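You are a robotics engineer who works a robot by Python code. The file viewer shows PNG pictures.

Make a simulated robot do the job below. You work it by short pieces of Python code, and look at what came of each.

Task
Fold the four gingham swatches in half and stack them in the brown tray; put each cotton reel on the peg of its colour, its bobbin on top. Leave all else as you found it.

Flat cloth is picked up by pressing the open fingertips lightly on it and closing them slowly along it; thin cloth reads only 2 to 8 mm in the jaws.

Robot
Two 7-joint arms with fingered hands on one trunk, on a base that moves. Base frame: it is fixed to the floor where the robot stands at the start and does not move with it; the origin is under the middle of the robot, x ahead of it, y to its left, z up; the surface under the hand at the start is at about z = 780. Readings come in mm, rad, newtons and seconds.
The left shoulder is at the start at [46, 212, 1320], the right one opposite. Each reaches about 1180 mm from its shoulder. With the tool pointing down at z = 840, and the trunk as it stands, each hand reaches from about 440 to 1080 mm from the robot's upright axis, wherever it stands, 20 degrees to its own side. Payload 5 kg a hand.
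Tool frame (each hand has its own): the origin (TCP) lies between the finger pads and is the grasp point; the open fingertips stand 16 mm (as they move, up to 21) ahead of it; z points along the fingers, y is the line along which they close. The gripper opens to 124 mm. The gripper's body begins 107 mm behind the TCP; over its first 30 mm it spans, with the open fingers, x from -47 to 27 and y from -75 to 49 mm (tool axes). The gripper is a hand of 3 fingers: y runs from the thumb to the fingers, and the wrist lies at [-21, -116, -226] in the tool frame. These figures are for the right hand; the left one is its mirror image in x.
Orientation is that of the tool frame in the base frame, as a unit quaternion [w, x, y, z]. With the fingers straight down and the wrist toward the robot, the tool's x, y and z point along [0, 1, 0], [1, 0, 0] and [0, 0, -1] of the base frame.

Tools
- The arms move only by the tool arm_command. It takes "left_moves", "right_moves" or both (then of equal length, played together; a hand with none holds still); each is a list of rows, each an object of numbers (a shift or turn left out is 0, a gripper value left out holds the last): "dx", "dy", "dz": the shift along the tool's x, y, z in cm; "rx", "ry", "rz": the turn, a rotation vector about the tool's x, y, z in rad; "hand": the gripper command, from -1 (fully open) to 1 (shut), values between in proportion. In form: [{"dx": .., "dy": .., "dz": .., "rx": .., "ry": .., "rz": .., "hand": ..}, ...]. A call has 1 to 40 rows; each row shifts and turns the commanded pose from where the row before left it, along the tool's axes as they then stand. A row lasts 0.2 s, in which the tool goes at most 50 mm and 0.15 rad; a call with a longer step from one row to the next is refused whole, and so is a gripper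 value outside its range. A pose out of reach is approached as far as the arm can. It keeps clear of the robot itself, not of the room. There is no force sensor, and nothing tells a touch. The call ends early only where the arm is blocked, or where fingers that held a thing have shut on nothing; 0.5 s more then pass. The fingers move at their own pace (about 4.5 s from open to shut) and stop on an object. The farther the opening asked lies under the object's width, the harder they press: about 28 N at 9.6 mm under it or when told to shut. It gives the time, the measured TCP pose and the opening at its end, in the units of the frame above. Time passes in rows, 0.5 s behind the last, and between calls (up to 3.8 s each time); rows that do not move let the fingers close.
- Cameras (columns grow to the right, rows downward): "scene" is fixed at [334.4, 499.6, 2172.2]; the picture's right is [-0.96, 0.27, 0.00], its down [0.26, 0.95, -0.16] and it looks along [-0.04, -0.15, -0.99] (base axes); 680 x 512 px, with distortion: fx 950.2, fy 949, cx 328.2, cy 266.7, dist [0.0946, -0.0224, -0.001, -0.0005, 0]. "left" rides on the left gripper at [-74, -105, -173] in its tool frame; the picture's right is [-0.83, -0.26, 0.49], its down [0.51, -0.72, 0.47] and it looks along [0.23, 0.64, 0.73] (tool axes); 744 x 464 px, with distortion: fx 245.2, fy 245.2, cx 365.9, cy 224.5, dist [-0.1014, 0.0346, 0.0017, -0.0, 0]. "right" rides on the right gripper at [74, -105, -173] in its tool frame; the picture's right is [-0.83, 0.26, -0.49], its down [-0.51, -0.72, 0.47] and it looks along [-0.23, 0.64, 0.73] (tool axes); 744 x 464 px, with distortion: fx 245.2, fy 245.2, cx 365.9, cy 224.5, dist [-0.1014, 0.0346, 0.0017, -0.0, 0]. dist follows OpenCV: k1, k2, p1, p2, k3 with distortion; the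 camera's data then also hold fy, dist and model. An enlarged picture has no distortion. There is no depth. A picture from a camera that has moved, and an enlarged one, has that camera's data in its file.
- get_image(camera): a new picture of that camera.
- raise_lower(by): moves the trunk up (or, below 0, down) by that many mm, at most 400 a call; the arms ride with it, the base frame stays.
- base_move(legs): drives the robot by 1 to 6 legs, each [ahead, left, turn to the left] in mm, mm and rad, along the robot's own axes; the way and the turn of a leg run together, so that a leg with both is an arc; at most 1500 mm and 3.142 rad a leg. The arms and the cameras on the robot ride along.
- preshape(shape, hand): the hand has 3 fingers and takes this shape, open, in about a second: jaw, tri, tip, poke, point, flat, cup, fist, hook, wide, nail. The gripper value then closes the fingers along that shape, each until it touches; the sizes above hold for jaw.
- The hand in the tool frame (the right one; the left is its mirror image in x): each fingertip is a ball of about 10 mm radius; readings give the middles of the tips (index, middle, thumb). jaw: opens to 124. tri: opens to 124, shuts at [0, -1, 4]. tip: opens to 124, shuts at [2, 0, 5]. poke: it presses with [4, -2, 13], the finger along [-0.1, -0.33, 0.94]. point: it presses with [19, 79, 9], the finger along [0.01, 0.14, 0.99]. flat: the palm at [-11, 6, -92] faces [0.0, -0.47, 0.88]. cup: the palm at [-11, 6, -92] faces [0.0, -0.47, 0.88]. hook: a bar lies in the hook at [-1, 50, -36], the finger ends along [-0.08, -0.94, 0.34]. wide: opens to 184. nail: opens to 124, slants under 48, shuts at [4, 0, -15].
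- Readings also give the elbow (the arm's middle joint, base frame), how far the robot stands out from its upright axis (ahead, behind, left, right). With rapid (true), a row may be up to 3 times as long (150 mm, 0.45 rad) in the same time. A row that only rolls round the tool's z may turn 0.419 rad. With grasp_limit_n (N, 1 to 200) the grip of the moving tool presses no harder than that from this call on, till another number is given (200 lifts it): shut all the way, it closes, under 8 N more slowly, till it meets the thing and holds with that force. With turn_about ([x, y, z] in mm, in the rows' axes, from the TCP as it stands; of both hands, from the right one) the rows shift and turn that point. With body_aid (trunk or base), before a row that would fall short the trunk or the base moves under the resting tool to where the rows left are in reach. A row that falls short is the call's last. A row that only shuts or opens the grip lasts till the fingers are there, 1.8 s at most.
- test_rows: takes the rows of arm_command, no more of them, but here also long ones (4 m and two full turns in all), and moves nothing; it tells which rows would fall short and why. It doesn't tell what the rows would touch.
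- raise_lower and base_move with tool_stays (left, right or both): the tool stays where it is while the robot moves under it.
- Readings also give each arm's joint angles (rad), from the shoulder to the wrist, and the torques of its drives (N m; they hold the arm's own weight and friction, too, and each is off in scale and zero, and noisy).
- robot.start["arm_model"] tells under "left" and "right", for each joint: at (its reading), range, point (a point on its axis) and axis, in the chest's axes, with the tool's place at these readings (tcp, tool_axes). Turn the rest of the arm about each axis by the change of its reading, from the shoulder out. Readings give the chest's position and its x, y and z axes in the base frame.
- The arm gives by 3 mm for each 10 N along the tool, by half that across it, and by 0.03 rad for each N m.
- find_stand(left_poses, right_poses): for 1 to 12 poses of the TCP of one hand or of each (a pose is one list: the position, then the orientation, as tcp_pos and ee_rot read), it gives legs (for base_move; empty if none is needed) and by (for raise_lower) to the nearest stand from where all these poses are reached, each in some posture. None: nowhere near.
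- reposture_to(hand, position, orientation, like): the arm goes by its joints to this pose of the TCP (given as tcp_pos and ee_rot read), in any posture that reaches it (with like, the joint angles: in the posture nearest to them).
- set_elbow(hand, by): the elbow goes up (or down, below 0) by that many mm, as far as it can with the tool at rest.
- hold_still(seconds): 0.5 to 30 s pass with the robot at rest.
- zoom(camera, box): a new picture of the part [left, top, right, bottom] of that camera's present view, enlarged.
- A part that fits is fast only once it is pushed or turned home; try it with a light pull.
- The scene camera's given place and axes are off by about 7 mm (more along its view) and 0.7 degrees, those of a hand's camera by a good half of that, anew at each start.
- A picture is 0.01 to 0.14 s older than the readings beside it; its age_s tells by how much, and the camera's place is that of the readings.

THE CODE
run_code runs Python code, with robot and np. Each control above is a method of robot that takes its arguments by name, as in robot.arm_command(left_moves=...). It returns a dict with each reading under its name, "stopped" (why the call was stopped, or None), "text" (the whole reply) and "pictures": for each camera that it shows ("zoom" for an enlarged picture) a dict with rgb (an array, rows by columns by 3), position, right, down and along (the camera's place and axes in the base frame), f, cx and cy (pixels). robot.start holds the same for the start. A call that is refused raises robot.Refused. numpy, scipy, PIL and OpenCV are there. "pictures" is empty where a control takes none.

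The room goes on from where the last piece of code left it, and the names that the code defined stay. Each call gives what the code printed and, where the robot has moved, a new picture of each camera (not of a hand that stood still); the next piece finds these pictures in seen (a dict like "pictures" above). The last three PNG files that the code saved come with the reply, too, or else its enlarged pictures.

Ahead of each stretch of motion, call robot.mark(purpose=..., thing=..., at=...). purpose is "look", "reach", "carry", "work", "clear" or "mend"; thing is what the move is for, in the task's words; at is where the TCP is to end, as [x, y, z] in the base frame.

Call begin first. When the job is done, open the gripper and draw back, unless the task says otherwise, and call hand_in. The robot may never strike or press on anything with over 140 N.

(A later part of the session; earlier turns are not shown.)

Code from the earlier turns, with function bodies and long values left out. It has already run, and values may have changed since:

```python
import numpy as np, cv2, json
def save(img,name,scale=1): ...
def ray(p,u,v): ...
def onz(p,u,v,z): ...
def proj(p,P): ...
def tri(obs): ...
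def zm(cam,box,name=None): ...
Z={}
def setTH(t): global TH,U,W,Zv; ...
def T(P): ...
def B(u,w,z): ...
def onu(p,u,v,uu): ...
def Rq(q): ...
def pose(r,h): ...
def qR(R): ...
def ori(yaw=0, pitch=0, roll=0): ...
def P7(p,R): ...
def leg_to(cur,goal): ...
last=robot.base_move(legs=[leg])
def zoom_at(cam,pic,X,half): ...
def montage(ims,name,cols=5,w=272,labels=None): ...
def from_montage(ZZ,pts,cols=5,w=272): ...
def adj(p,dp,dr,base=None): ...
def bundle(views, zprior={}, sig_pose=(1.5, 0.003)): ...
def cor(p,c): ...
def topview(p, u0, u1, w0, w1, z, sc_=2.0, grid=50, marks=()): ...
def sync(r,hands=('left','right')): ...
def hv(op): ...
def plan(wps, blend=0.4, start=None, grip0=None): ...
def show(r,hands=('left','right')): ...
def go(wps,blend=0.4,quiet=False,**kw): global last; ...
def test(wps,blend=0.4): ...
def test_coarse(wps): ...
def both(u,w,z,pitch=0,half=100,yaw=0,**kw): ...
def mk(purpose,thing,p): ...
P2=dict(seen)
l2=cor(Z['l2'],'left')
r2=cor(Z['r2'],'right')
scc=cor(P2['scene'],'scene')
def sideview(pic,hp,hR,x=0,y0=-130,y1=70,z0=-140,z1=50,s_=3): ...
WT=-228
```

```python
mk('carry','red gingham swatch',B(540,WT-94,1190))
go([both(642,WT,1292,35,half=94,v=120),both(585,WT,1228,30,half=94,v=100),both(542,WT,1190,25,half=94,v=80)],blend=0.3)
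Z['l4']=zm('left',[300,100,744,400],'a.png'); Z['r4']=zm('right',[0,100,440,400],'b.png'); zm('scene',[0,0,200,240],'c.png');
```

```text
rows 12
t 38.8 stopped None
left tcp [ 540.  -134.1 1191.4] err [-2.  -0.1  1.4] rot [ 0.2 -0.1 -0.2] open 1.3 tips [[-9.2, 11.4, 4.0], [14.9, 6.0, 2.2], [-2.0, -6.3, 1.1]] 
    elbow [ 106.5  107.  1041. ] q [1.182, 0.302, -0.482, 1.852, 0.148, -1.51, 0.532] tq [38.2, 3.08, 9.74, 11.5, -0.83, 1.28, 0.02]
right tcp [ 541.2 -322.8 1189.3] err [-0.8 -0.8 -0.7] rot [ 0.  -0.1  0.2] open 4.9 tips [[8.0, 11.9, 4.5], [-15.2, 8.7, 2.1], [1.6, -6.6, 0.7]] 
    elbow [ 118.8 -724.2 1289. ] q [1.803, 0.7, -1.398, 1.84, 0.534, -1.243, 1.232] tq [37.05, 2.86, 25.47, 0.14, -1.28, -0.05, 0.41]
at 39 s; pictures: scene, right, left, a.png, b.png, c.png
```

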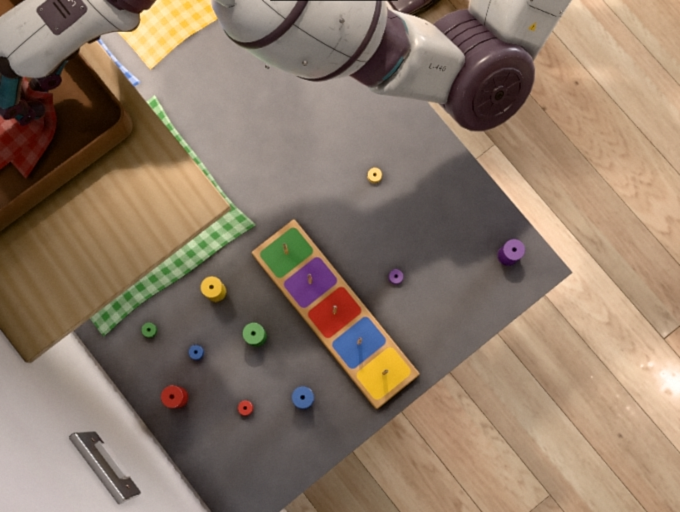

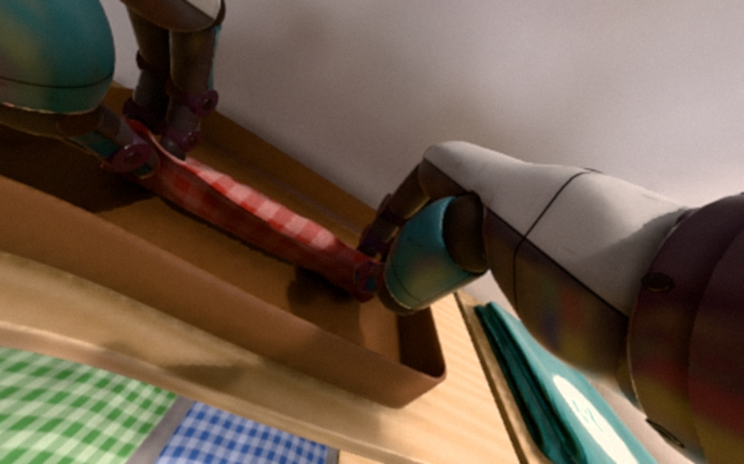

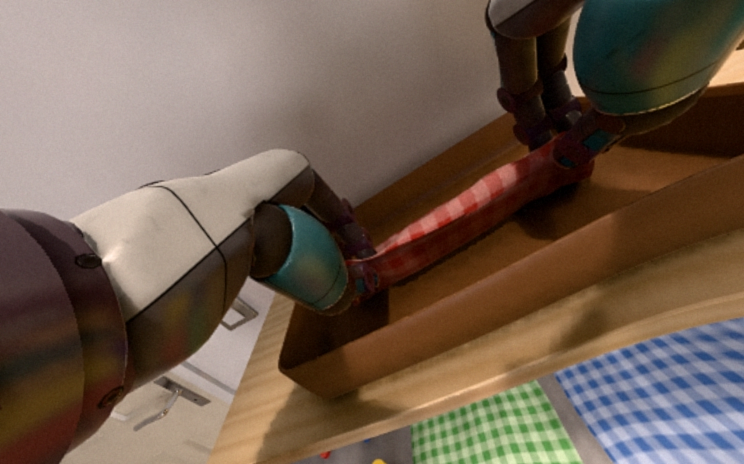

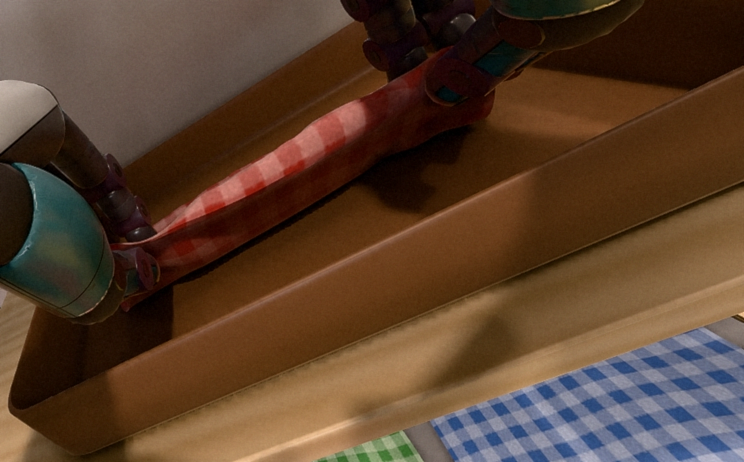

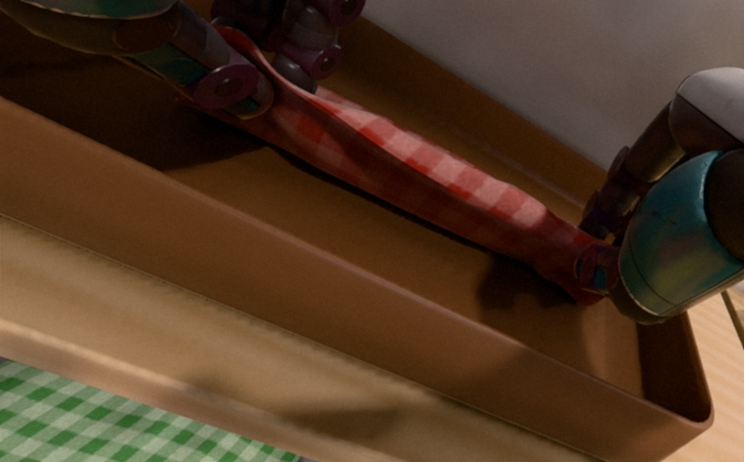

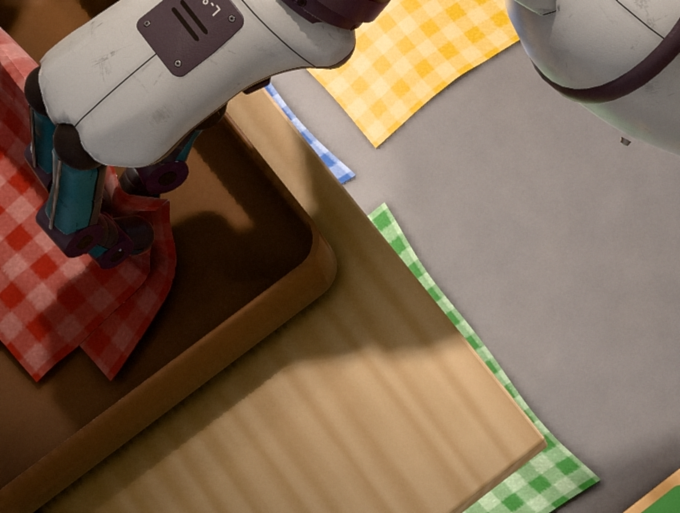

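```python
mk('clear','red gingham swatch',B(520,WT-94,1290))
go([both(542,WT,1193,25,half=94,t=0.6,gl=hv(60),gr=hv(60)),both(540,WT,1207,25,half=94,t=1.2),both(532,WT,1225,22,half=94,t=0.5),both(525,WT,1290,15,half=96,v=120)],blend=0.3)
P4=dict(seen)
Z['l4']=zm('left',[300,150,744,464],'a.png'); Z['r4']=zm('right',[0,150,440,464],'b.png'); Z['s4']=zm('scene',[0,0,200,240])
def bright(im,g=0.6): return (255*(np.asarray(im)/255.)**g).astype(np.uint8)
def trayview(z=1154,name='c.png'):
    l=zm('left',[280,120,744,464]); r=zm('right',[0,120,464,464]); s_=zm('scene',[0,0,200,240])
    ims=[topview(cor(l,'left'),460,700,-400,-45,z,1.8),topview(cor(r,'right'),460,700,-400,-45,z,1.8),topview(cor(s_,'scene'),460,700,-400,-45,z,1.8)]
    save(bright(np.vstack([np.hstack(ims[:2]),np.hstack([ims[2],0*ims[2]])])),name)
trayview()
```

```text
rows 16
t 43.3 stopped None
left tcp [ 522.8 -132.3 1291.6] err [-2.2 -0.3  1.6] rot [-0.1 -0.3 -0.1] open 60.2 tips [[-7.7, 40.3, 5.1], [16.6, 40.1, 5.4], [0.1, -40.9, 3.2]] 
    elbow [ 164.1   83.9 1127.1] q [1.405, 0.25, -0.438, 1.758, 0.3, -1.796, 0.483] tq [39.77, -0.72, 7.38, 8.89, -0.51, 1.56, 0.16]
right tcp [ 524.1 -325.7 1289.3] err [-0.9 -1.7 -0.7] rot [ 0.3 -0.   0.2] open 58.5 tips [[8.0, 39.9, 5.1], [-15.2, 40.0, 5.3], [-0.2, -40.7, 4.4]] 
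    elbow [ 128.5 -710.  1355.1] q [1.965, 0.661, -1.328, 1.744, 0.887, -1.384, 1.061] tq [36.98, -0.32, 23.6, 0.07, -0.92, 0.52, 0.44]
at 43 s; pictures: scene, right, left, a.png, b.png, c.png
```

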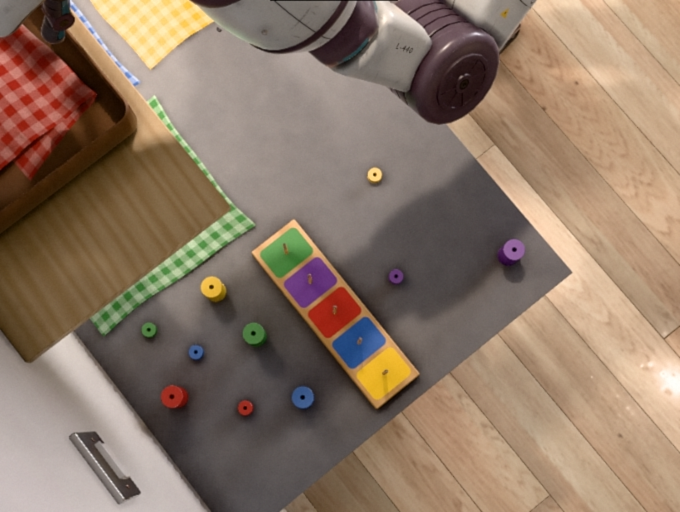

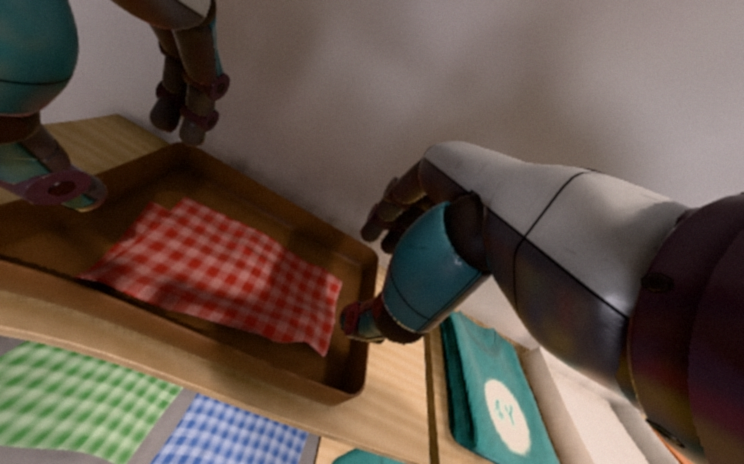

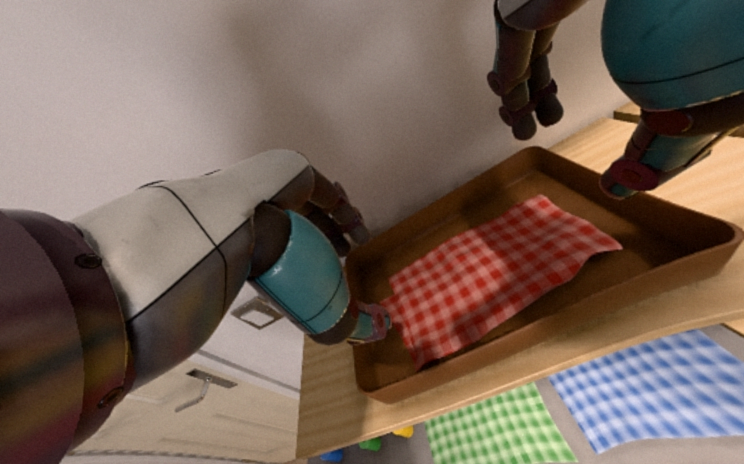

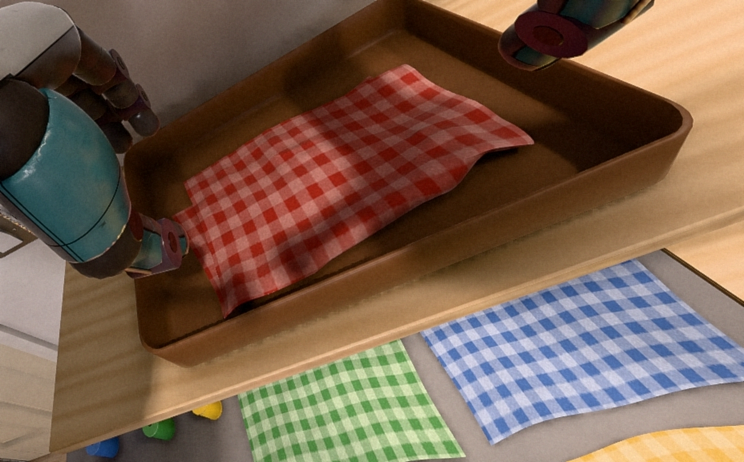

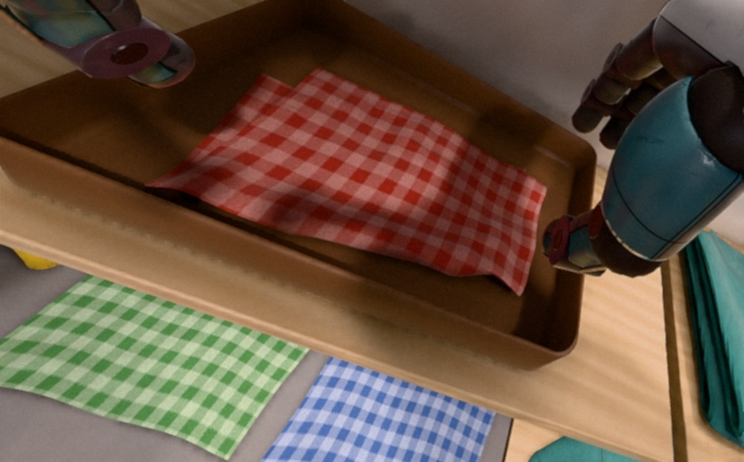

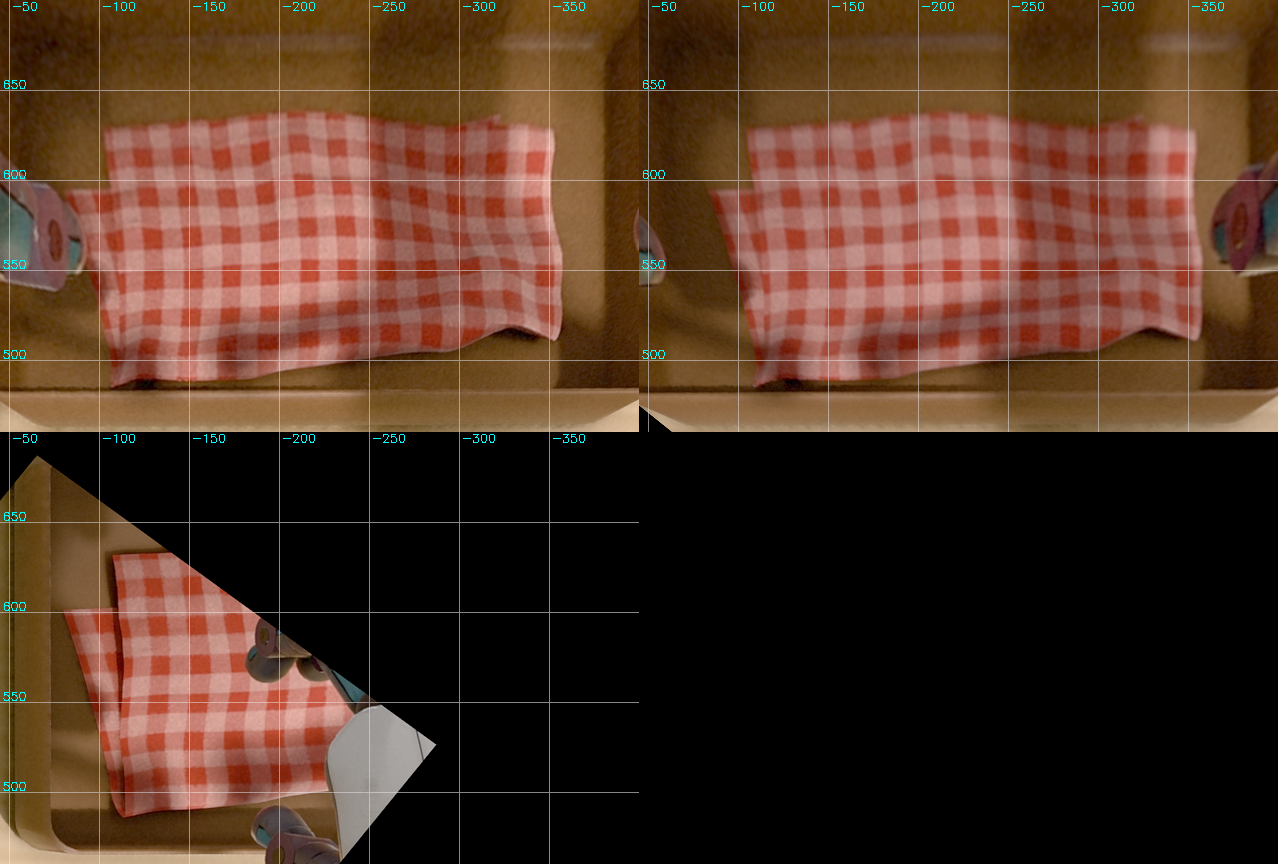

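```python
Z['s_tray2']=zm('scene',[60,60,170,170])
save(np.hstack([topview(cor(Z['s_tray'],'scene'),430,580,-150,0,1194,4,grid=10),topview(cor(Z['s_tray2'],'scene'),430,580,-150,0,1194,4,grid=10)]),'a.png')
l=zm('left',[280,120,744,464]); r=zm('right',[0,120,464,464])
save(bright(np.hstack([topview(cor(l,'left'),440,720,-410,-30,1194,1.7),topview(cor(r,'right'),440,720,-410,-30,1194,1.7)])),'b.png')
zz=zm('right',[60,180,240,320]); save(bright(zz['rgb']),'c.png')
```

```text
at 43 s; pictures: a.png, b.png, c.png
```

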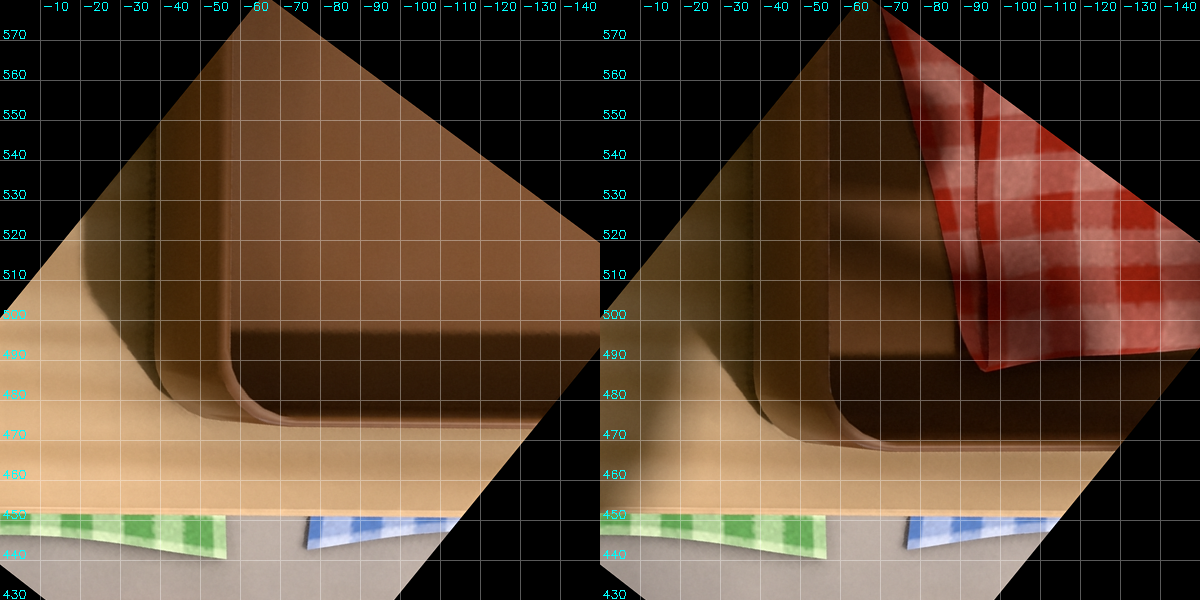

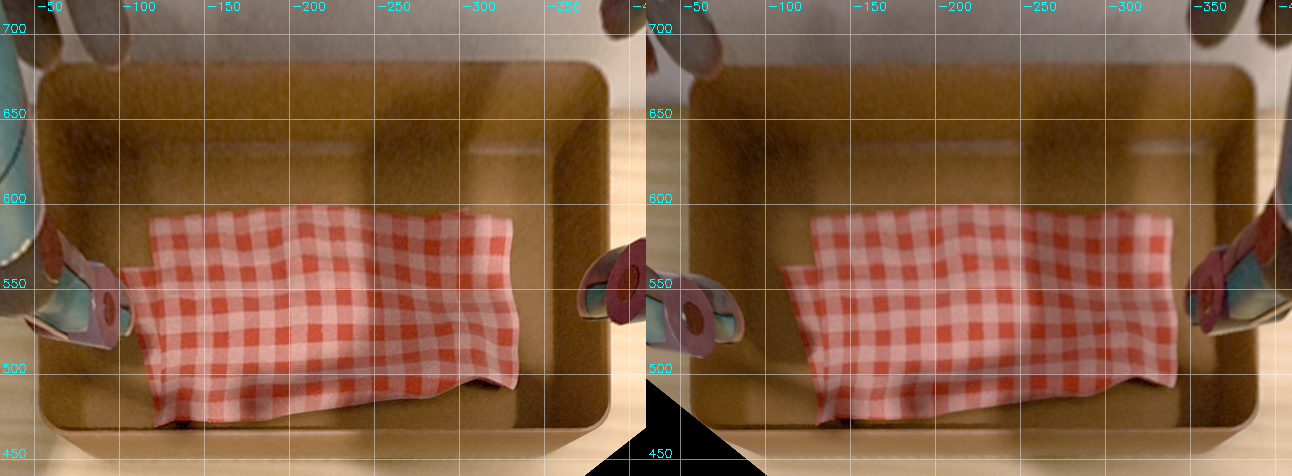

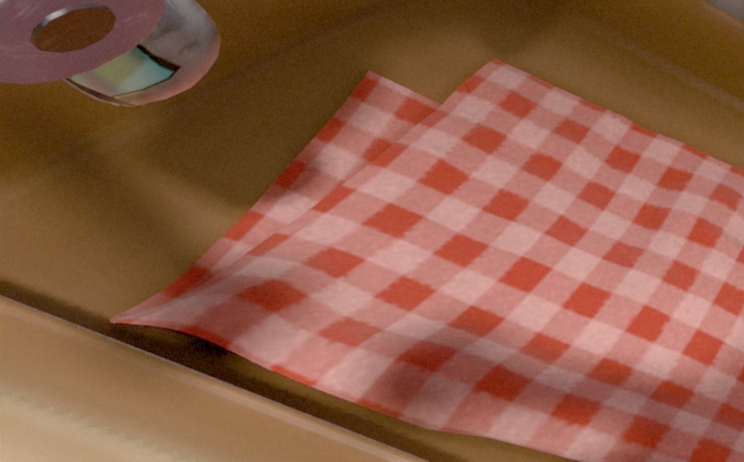

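```python
def tipsW(r,h):
    p,R=pose(r,h); return p+np.array(r[h+'_fingertips'])@R.T
def draw_tips(pic,pts,rad=10,col=(0,255,0),g=0.6):
    im=np.ascontiguousarray(bright(pic['rgb'],g))
    for X in pts:
        d=X-pic['position']; d/=np.linalg.norm(d); a=np.cross(d,[0.3,0.5,0.8]); a/=np.linalg.norm(a); b=np.cross(d,a)
        t=np.linspace(0,2*np.pi,60); c=proj(pic,X+rad*(np.outer(np.cos(t),a)+np.outer(np.sin(t),b)))
        cv2.polylines(im,[np.int32(np.round(c*8))],True,col,1,cv2.LINE_AA,3)
    return im
al=tipsW(last,'left'); ar=tipsW(last,'right')
a=zm('left',[290,190,450,360]); b=zm('right',[290,190,450,360]); c=zm('left',[470,60,720,220]); d=zm('right',[10,70,260,230])
save(np.vstack([np.hstack([draw_tips(a,al),draw_tips(b,ar)]),np.hstack([draw_tips(cor(c,'left'),ar),draw_tips(cor(d,'right'),al)])[:460]]),'a.png')
```

```text
at 43 s; pictures: a.png
```

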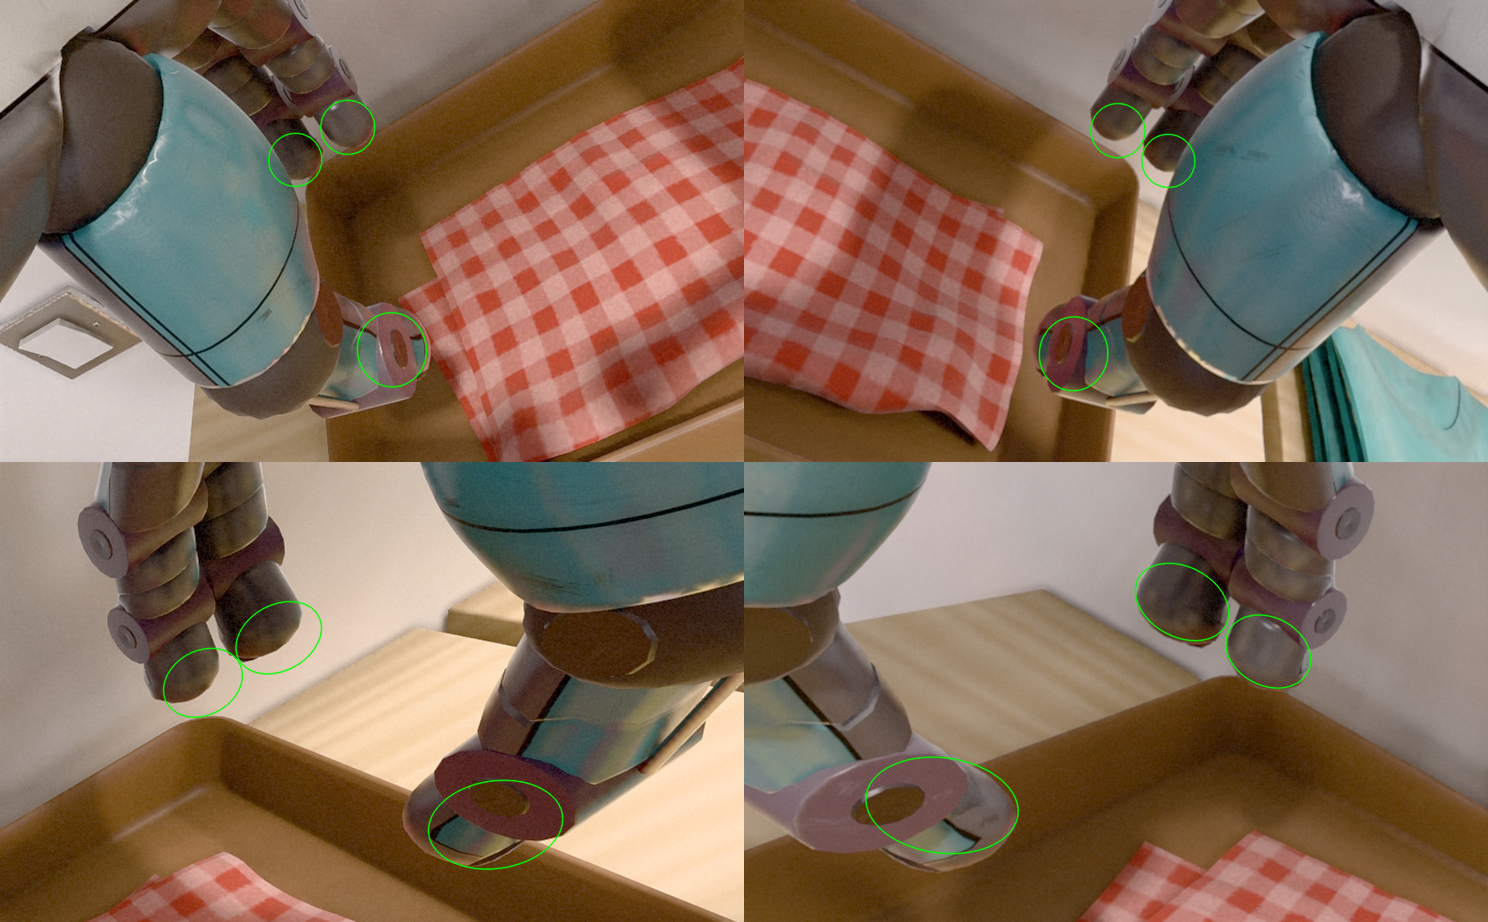

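```python
OP=72
def pair(uL,wL,uR,wR,zL,zR=None,pitch=0,**kw):
    return dict(left=(B(uL,wL,zL),ori(0,pitch)),right=(B(uR,wR,zL if zR is None else zR),ori(0,pitch)),**kw)
mk('reach','yellow gingham swatch',B(249,-471,795))
wps=[both(350,-270,1265,15,half=96,gl=hv(OP),gr=hv(OP)),both(300,-340,1060,5,half=96),pair(259,-280,249,-471,870),pair(259,-280,249,-471,818,v=110)]
test(wps,0.5)
go(wps,blend=0.5)
def tableview(u0,u1,w0,w1,name='c.png',z=784,s_=1.9):
    l=robot.get_image(camera='left')['pictures']['left']; r=robot.get_image(camera='right')['pictures']['right']
    mks=[tuple(T(x)[:2]) for h in ('left','right') for x in tipsW(last,h)]
    save(bright(np.hstack([topview(cor(l,'left'),u0,u1,w0,w1,z,s_,marks=mks),topview(cor(r,'right'),u0,u1,w0,w1,z,s_,marks=mks)]),0.8),name)
tableview(90,430,-550,-200)
```

```text
rows 19
every row is in reach
left fingertips at the last pose, as now bent (base frame): [[389.0, -142.0, 814.0], [380.0, -120.0, 814.0], [312.0, -168.0, 816.0]]
right fingertips at the last pose, as now bent (base frame): [[452.0, -306.0, 812.0], [461.0, -327.0, 812.0], [381.0, -346.0, 813.0]]
rows 19
t 47.5 stopped None
left tcp [ 257.7 -280.4  818.5] err [-1.3 -0.4  0.5] rot [-0.1 -0.1  0. ] open 70.7 tips [[-8.0, 45.3, 5.0], [15.7, 45.2, 4.9], [0.0, -46.9, 4.7]] 
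    elbow [ 38.1 170.2 996.9] q [1.054, 0.476, -1.299, 2.032, 0.201, -1.592, 1.335] tq [27.26, 1.33, 12.27, 14.0, -1.14, 0.69, 0.28]
right tcp [ 248.7 -471.4  816.8] err [-0.3 -0.4 -1.2] rot [-0.  -0.2  0.1] open 70.9 tips [[7.5, 46.0, 4.5], [-16.1, 45.7, 4.7], [-0.2, -46.9, 3.6]] 
    elbow [ -69.3 -857.3 1192. ] q [1.337, 1.126, -1.627, 2.182, 0.361, -1.07, 1.41] tq [22.42, 11.55, 18.83, 7.06, -0.83, 0.11, 0.51]
at 48 s; pictures: scene, right, left, c.png
```

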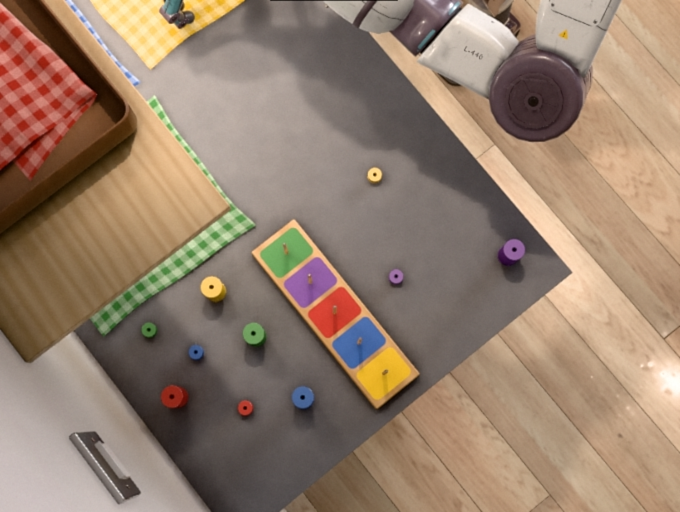

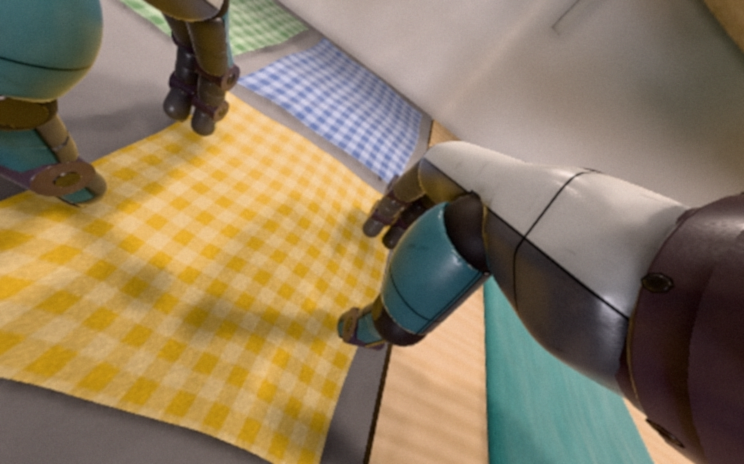

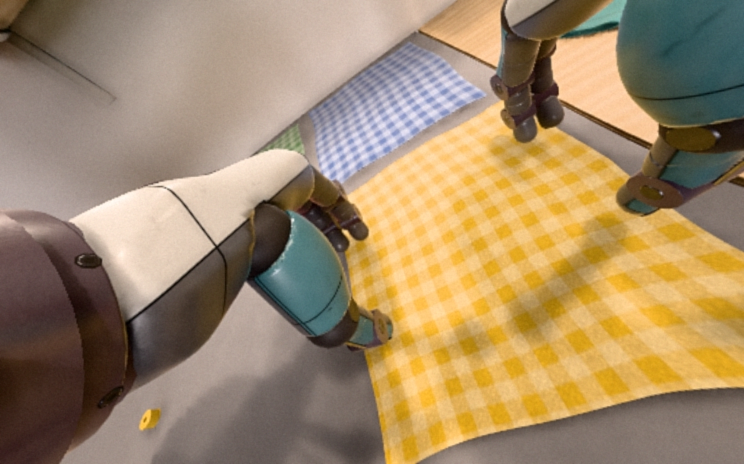

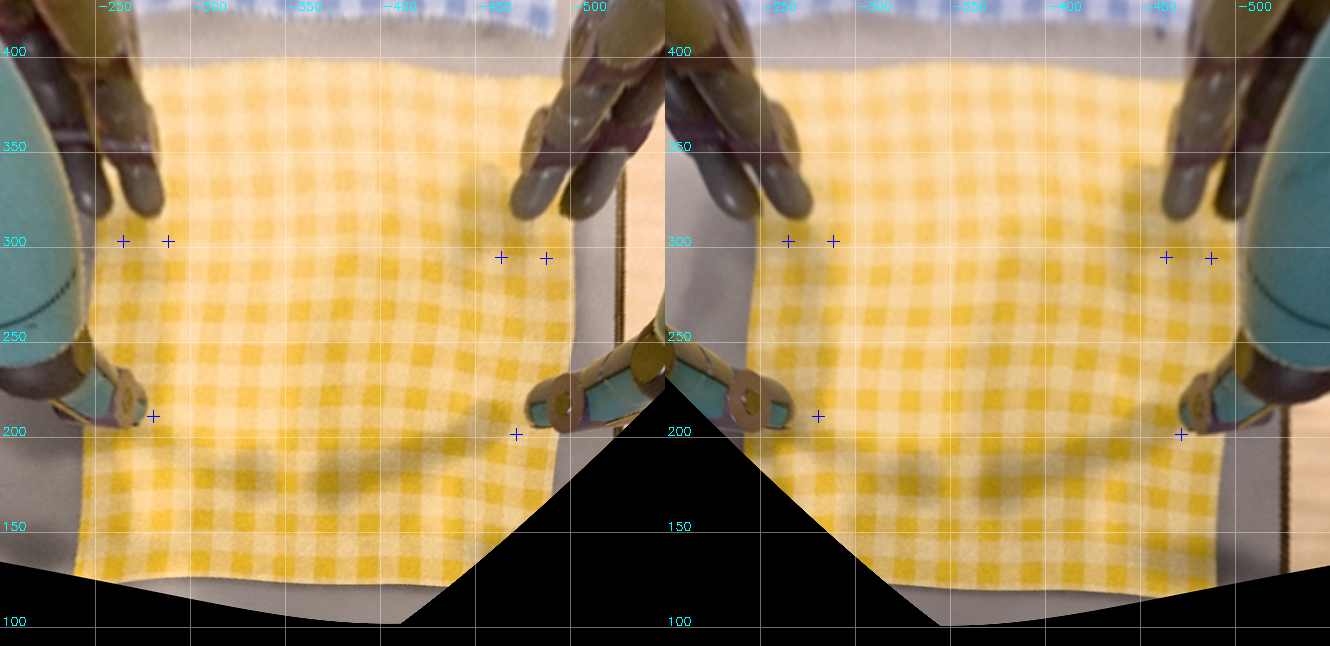

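```python
go([pair(261,-278,251,-468,793.5,792.3,v=45)],blend=0.2)
```

```text
rows 4
t 48.7 stopped None
left tcp [ 259.7 -278.4  796.1] err [-1.3 -0.4  2.6] rot [-0.2 -0.4  0. ] open 70.5 tips [[-7.7, 45.5, 4.3], [15.7, 45.2, 4.9], [-0.4, -47.1, 3.0]] 
    elbow [ 29.8 170.6 990.2] q [1.03, 0.478, -1.307, 1.995, 0.171, -1.548, 1.337] tq [25.14, 1.15, 9.74, 13.37, -0.37, 0.44, 0.12]
right tcp [ 251.  -468.7  794.9] err [ 0.  -0.7  2.6] rot [-0.  -0.2  0.1] open 70.9 tips [[8.3, 44.7, 5.5], [-16.5, 45.1, 5.2], [-1.2, -46.9, 3.4]] 
    elbow [ -65.5 -851.3 1179. ] q [1.302, 1.1, -1.627, 2.142, 0.325, -1.052, 1.426] tq [20.71, 9.41, 15.91, 5.63, -0.26, 0.28, 0.43]
at 49 s; pictures: scene, right, left
```

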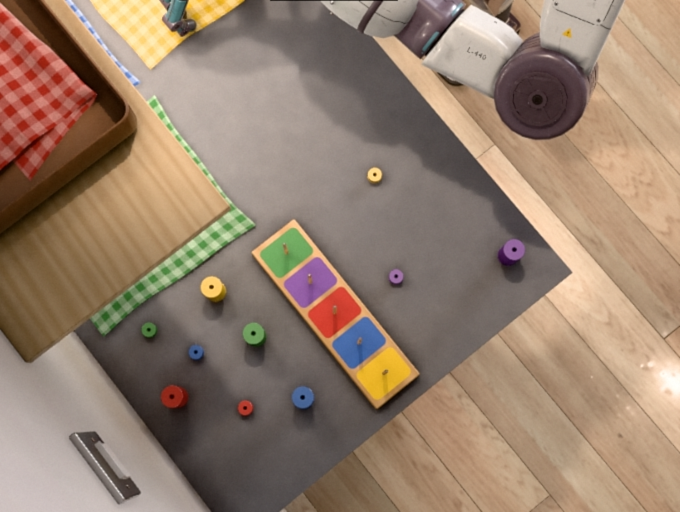

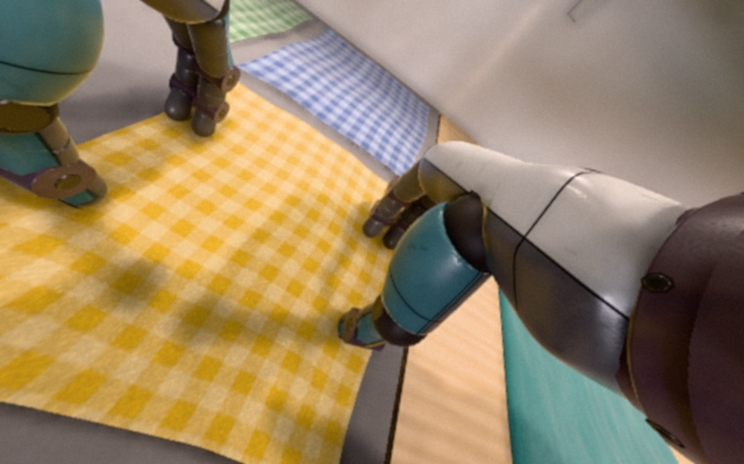

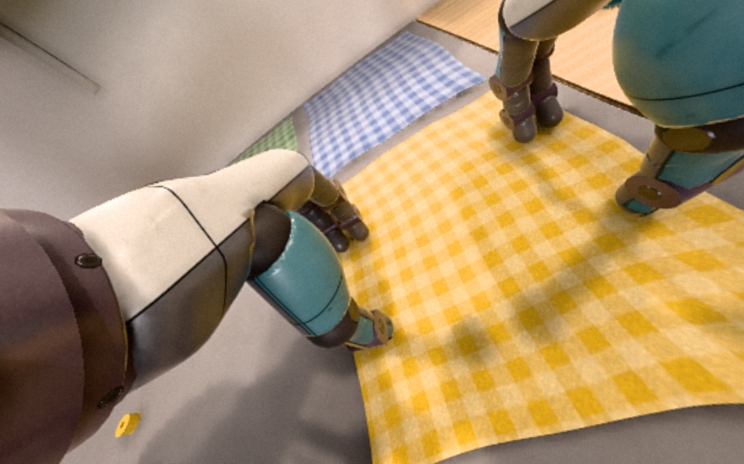

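```python
mk('work','yellow gingham swatch',B(251,-468,794))
go([pair(261,-278,251,-468,792.2,792.2,t=0.2),pair(261,-278,251,-468,790.3,790.8,gl=1.0,gr=1.0,t=2.8,ramp=True),dict(t=0.2)],blend=0.02)
zm('right',[0,60,420,400],'a.png'); zm('left',[330,60,744,400],'b.png'); tableview(90,430,-550,-200)
```

```text
rows 16
t 55.7 stopped None
left tcp [ 260.3 -279.1  796. ] err [-0.7 -1.1  5.7] rot [-0.3 -0.6 -0.1] open 7.8 tips [[-8.5, 13.3, 4.7], [15.8, 11.0, 3.5], [-1.0, -7.1, 1.2]] 
    elbow [ 29.8 170.6 990.2] q [1.028, 0.478, -1.307, 1.995, 0.168, -1.545, 1.337] tq [21.98, 2.27, 9.04, 9.97, 0.3, -0.02, -0.01]
right tcp [ 252.5 -468.8  794. ] err [ 1.5 -0.8  3.2] rot [ 0.1 -0.6  0.1] open 7.0 tips [[9.7, 11.9, 4.3], [-16.4, 10.6, 3.2], [1.3, -3.9, -0.3]] 
    elbow [ -65.6 -851.4 1178. ] q [1.297, 1.1, -1.623, 2.14, 0.312, -1.047, 1.431] tq [18.71, 9.69, 11.27, 7.68, 0.52, 0.27, 0.11]
at 56 s; pictures: scene, right, left, a.png, b.png, c.png
```

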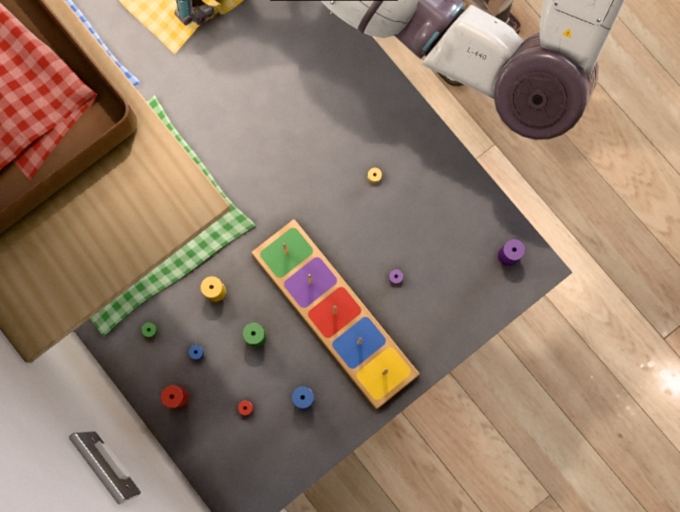

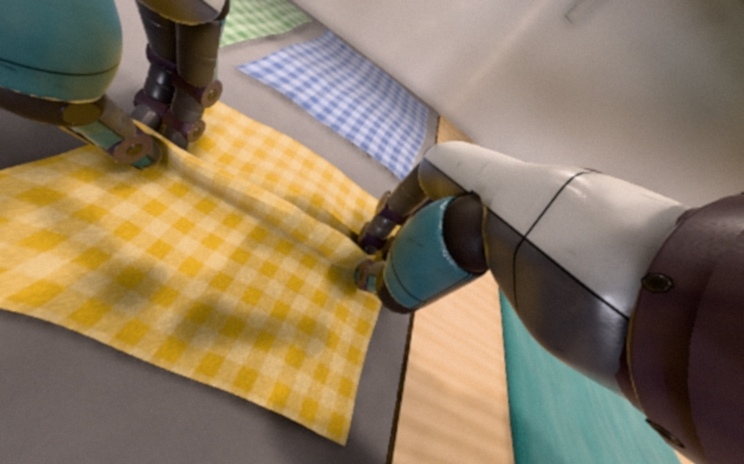

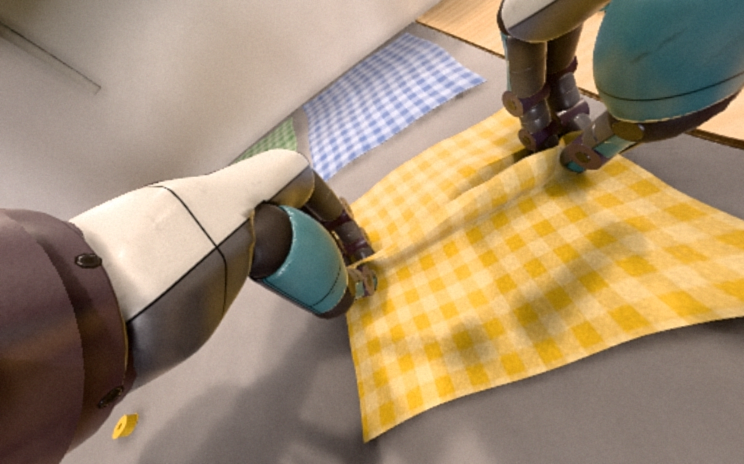

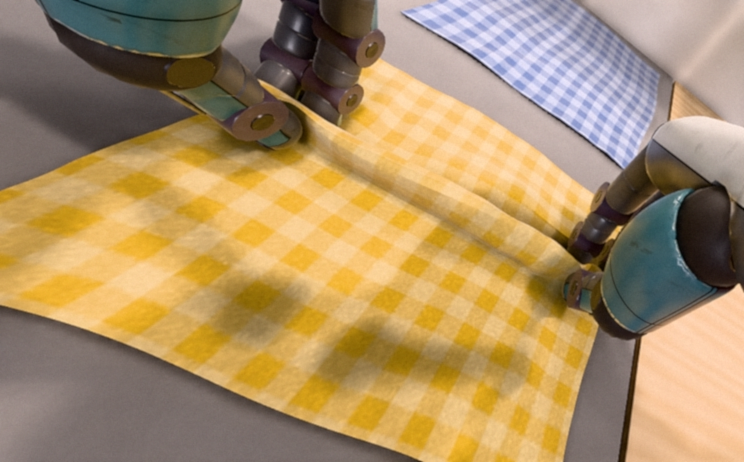

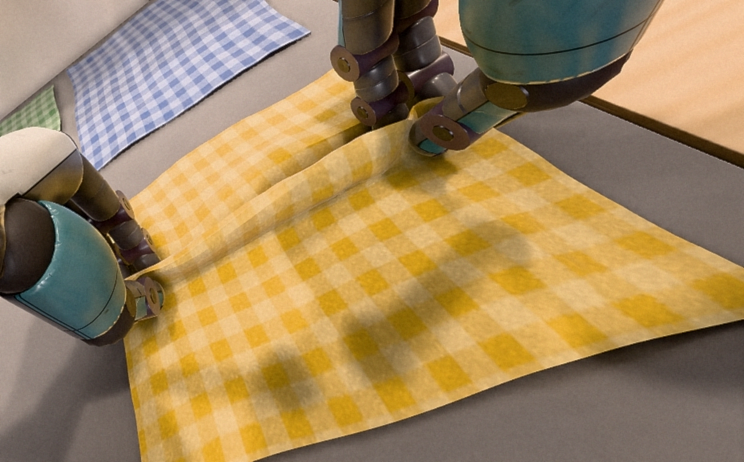

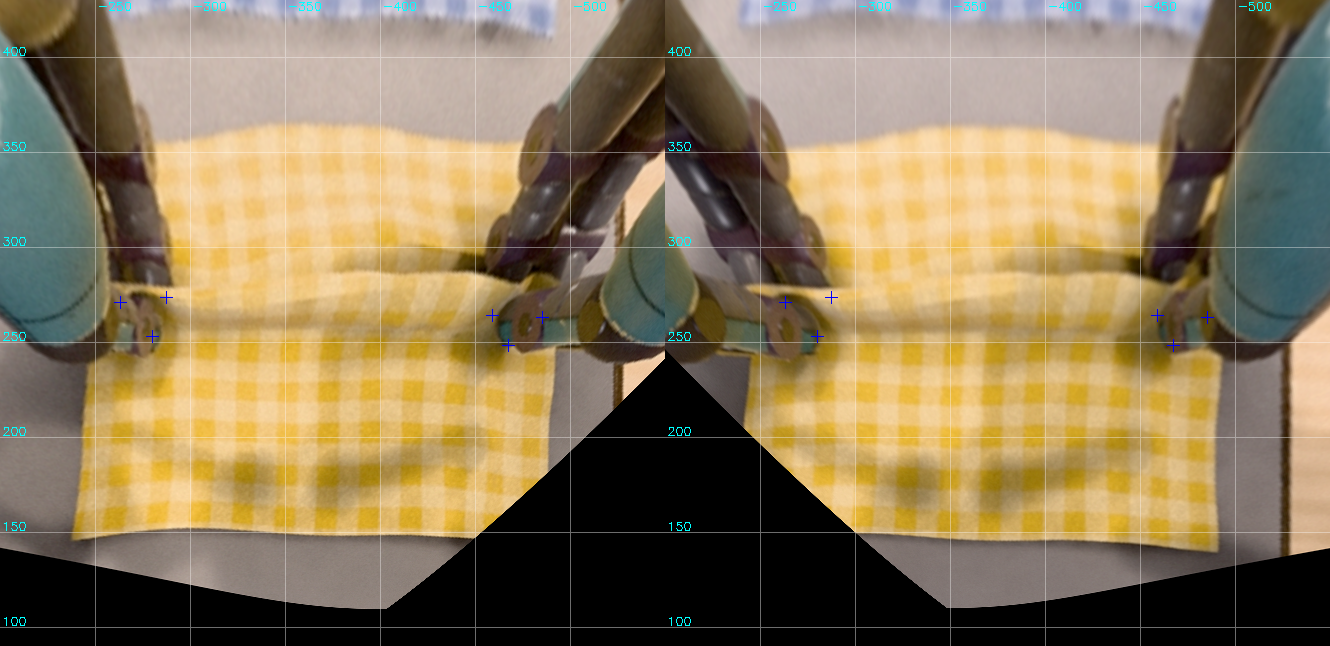

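```python
mk('work','yellow gingham swatch',B(256,-468,930))
go([pair(261,-278,252,-468,830,828,v=70),pair(264,-275,259,-465,935,933,v=130)],blend=0.3)
zm('right',[40,100,420,340],'a.png'); zm('left',[330,110,630,350],'b.png'); zm('scene',[120,0,300,130],'c.png');
```

```text
rows 9
t 58.4 stopped None
left tcp [ 263.  -275.1  936.7] err [-1.  -0.1  1.7] rot [-0.1 -0.2  0. ] open 4.0 tips [[-10.4, 12.3, 5.2], [16.5, 9.7, 3.2], [-1.3, -6.5, 1.8]] 
    elbow [  76.5  165.3 1036. ] q [1.168, 0.464, -1.194, 2.155, 0.356, -1.777, 1.295] tq [28.66, 1.06, 13.15, 11.3, -0.97, 0.27, 0.1]
right tcp [ 258.3 -465.1  932. ] err [-0.7 -0.1 -1. ] rot [ 0.1 -0.1  0.2] open 5.5 tips [[9.7, 13.0, 3.4], [-15.6, 10.0, 3.3], [2.6, -4.3, 0.3]] 
    elbow [ -68.7 -868.4 1235. ] q [1.492, 1.173, -1.543, 2.299, 0.592, -1.194, 1.311] tq [23.71, 8.5, 20.31, 4.31, -1.01, -0.13, 0.39]
at 59 s; pictures: scene, right, left, a.png, b.png, c.png
```

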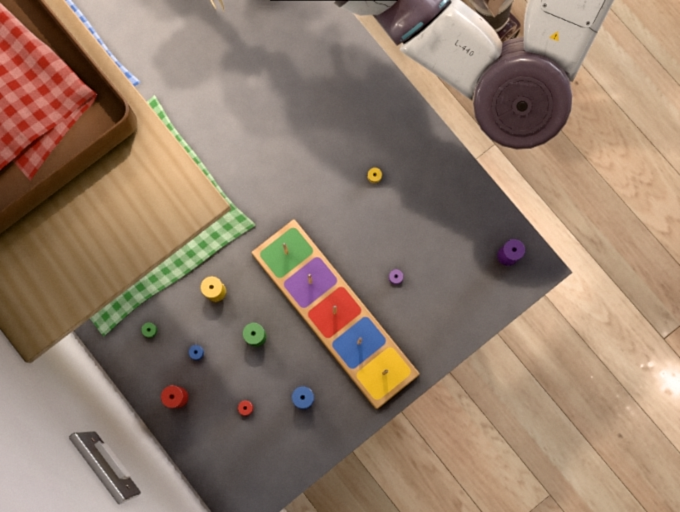

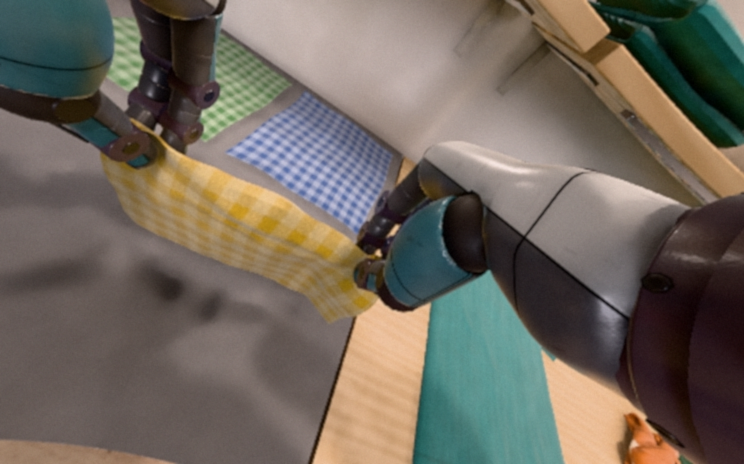

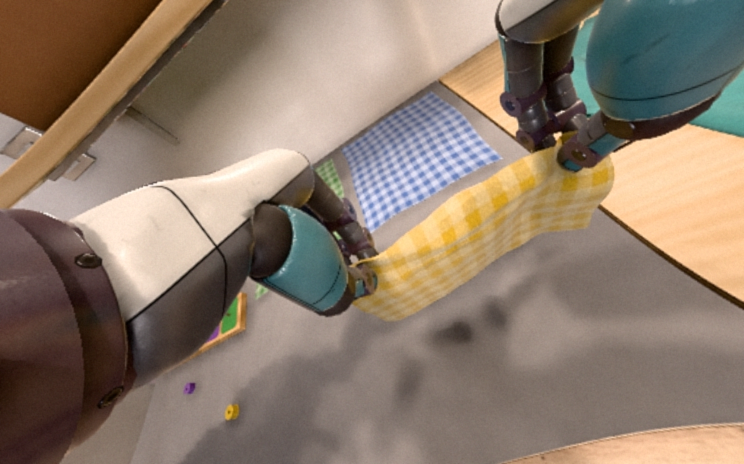

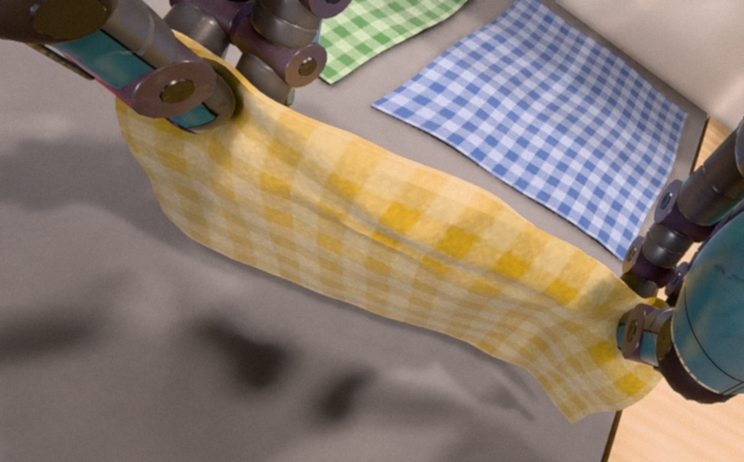

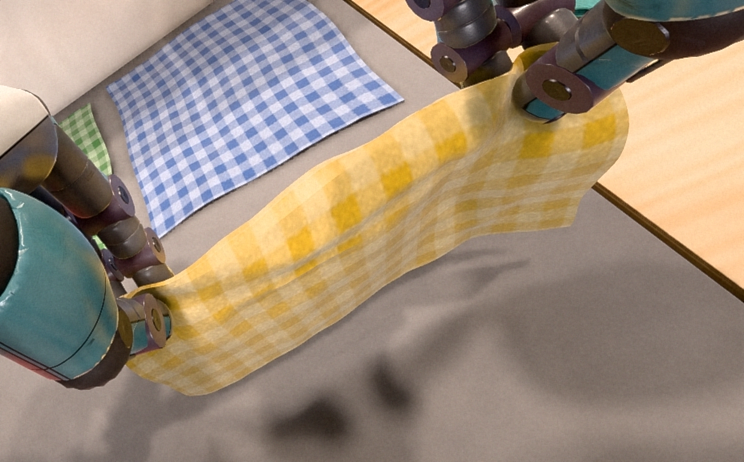

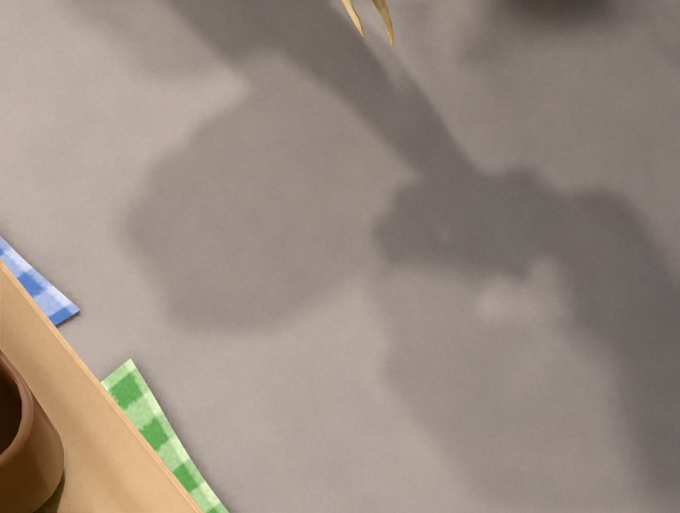

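```python
WT=-229
def two(u,w,z,pitch,half=95,**kw): return pair(u+2,w+half,u-2.5,w-half,z,z,pitch,**kw)
def lay(zs,uend=547):
    # zs: top of the stack
    return [two(345,WT,1295,30),two(430,WT,1362,35),two(634,WT,1362,35,v=170),two(636,WT,zs+145,35,v=110),two((636+uend)/2-3,WT,zs+88,30,v=100),two(uend,WT,zs+39,25,v=80)]
mk('carry','yellow gingham swatch',B(545,WT-95,1197))
wps=[two(315,-300,1130,15)]+lay(1158)
test(wps,0.5)
go(wps,blend=0.5)
zm('left',[300,100,744,400],'a.png'); zm('right',[0,100,440,400],'b.png'); zm('scene',[0,0,200,240],'c.png');
```

```text
rows 31
every row is in reach
left fingertips at the last pose, as now bent (base frame): [[571.0, 96.0, 1199.0], [558.0, 118.0, 1200.0], [551.0, 97.0, 1195.0]]
right fingertips at the last pose, as now bent (base frame): [[637.0, -62.0, 1198.0], [644.0, -86.0, 1198.0], [625.0, -76.0, 1194.0]]
rows 31
t 65.3 stopped None
left tcp [ 547.4 -134.1 1198. ] err [-1.6 -0.1  1. ] rot [-0.2 -0.1 -0. ] open 4.2 tips [[-9.4, 11.4, 5.4], [16.1, 9.6, 2.7], [-1.3, -6.5, 1.8]] 
    elbow [ 123.4  224.2 1171.9] q [1.478, 0.595, -0.942, 1.827, 0.401, -1.386, 0.941] tq [39.23, 4.71, 15.56, 6.18, -1.28, 0.85, 0.11]
right tcp [ 544.2 -324.8 1196.1] err [-0.3 -0.8 -0.9] rot [ 0.  -0.1  0.2] open 4.0 tips [[8.2, 12.9, 3.7], [-15.6, 9.1, 3.2], [0.8, -4.2, 1.1]] 
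    elbow [ 119.2 -723.4 1290.2] q [1.801, 0.698, -1.382, 1.829, 0.545, -1.243, 1.213] tq [36.72, 2.48, 24.95, 0.47, -1.3, -0.22, 0.35]
at 65 s; pictures: scene, right, left, a.png, b.png, c.png
```

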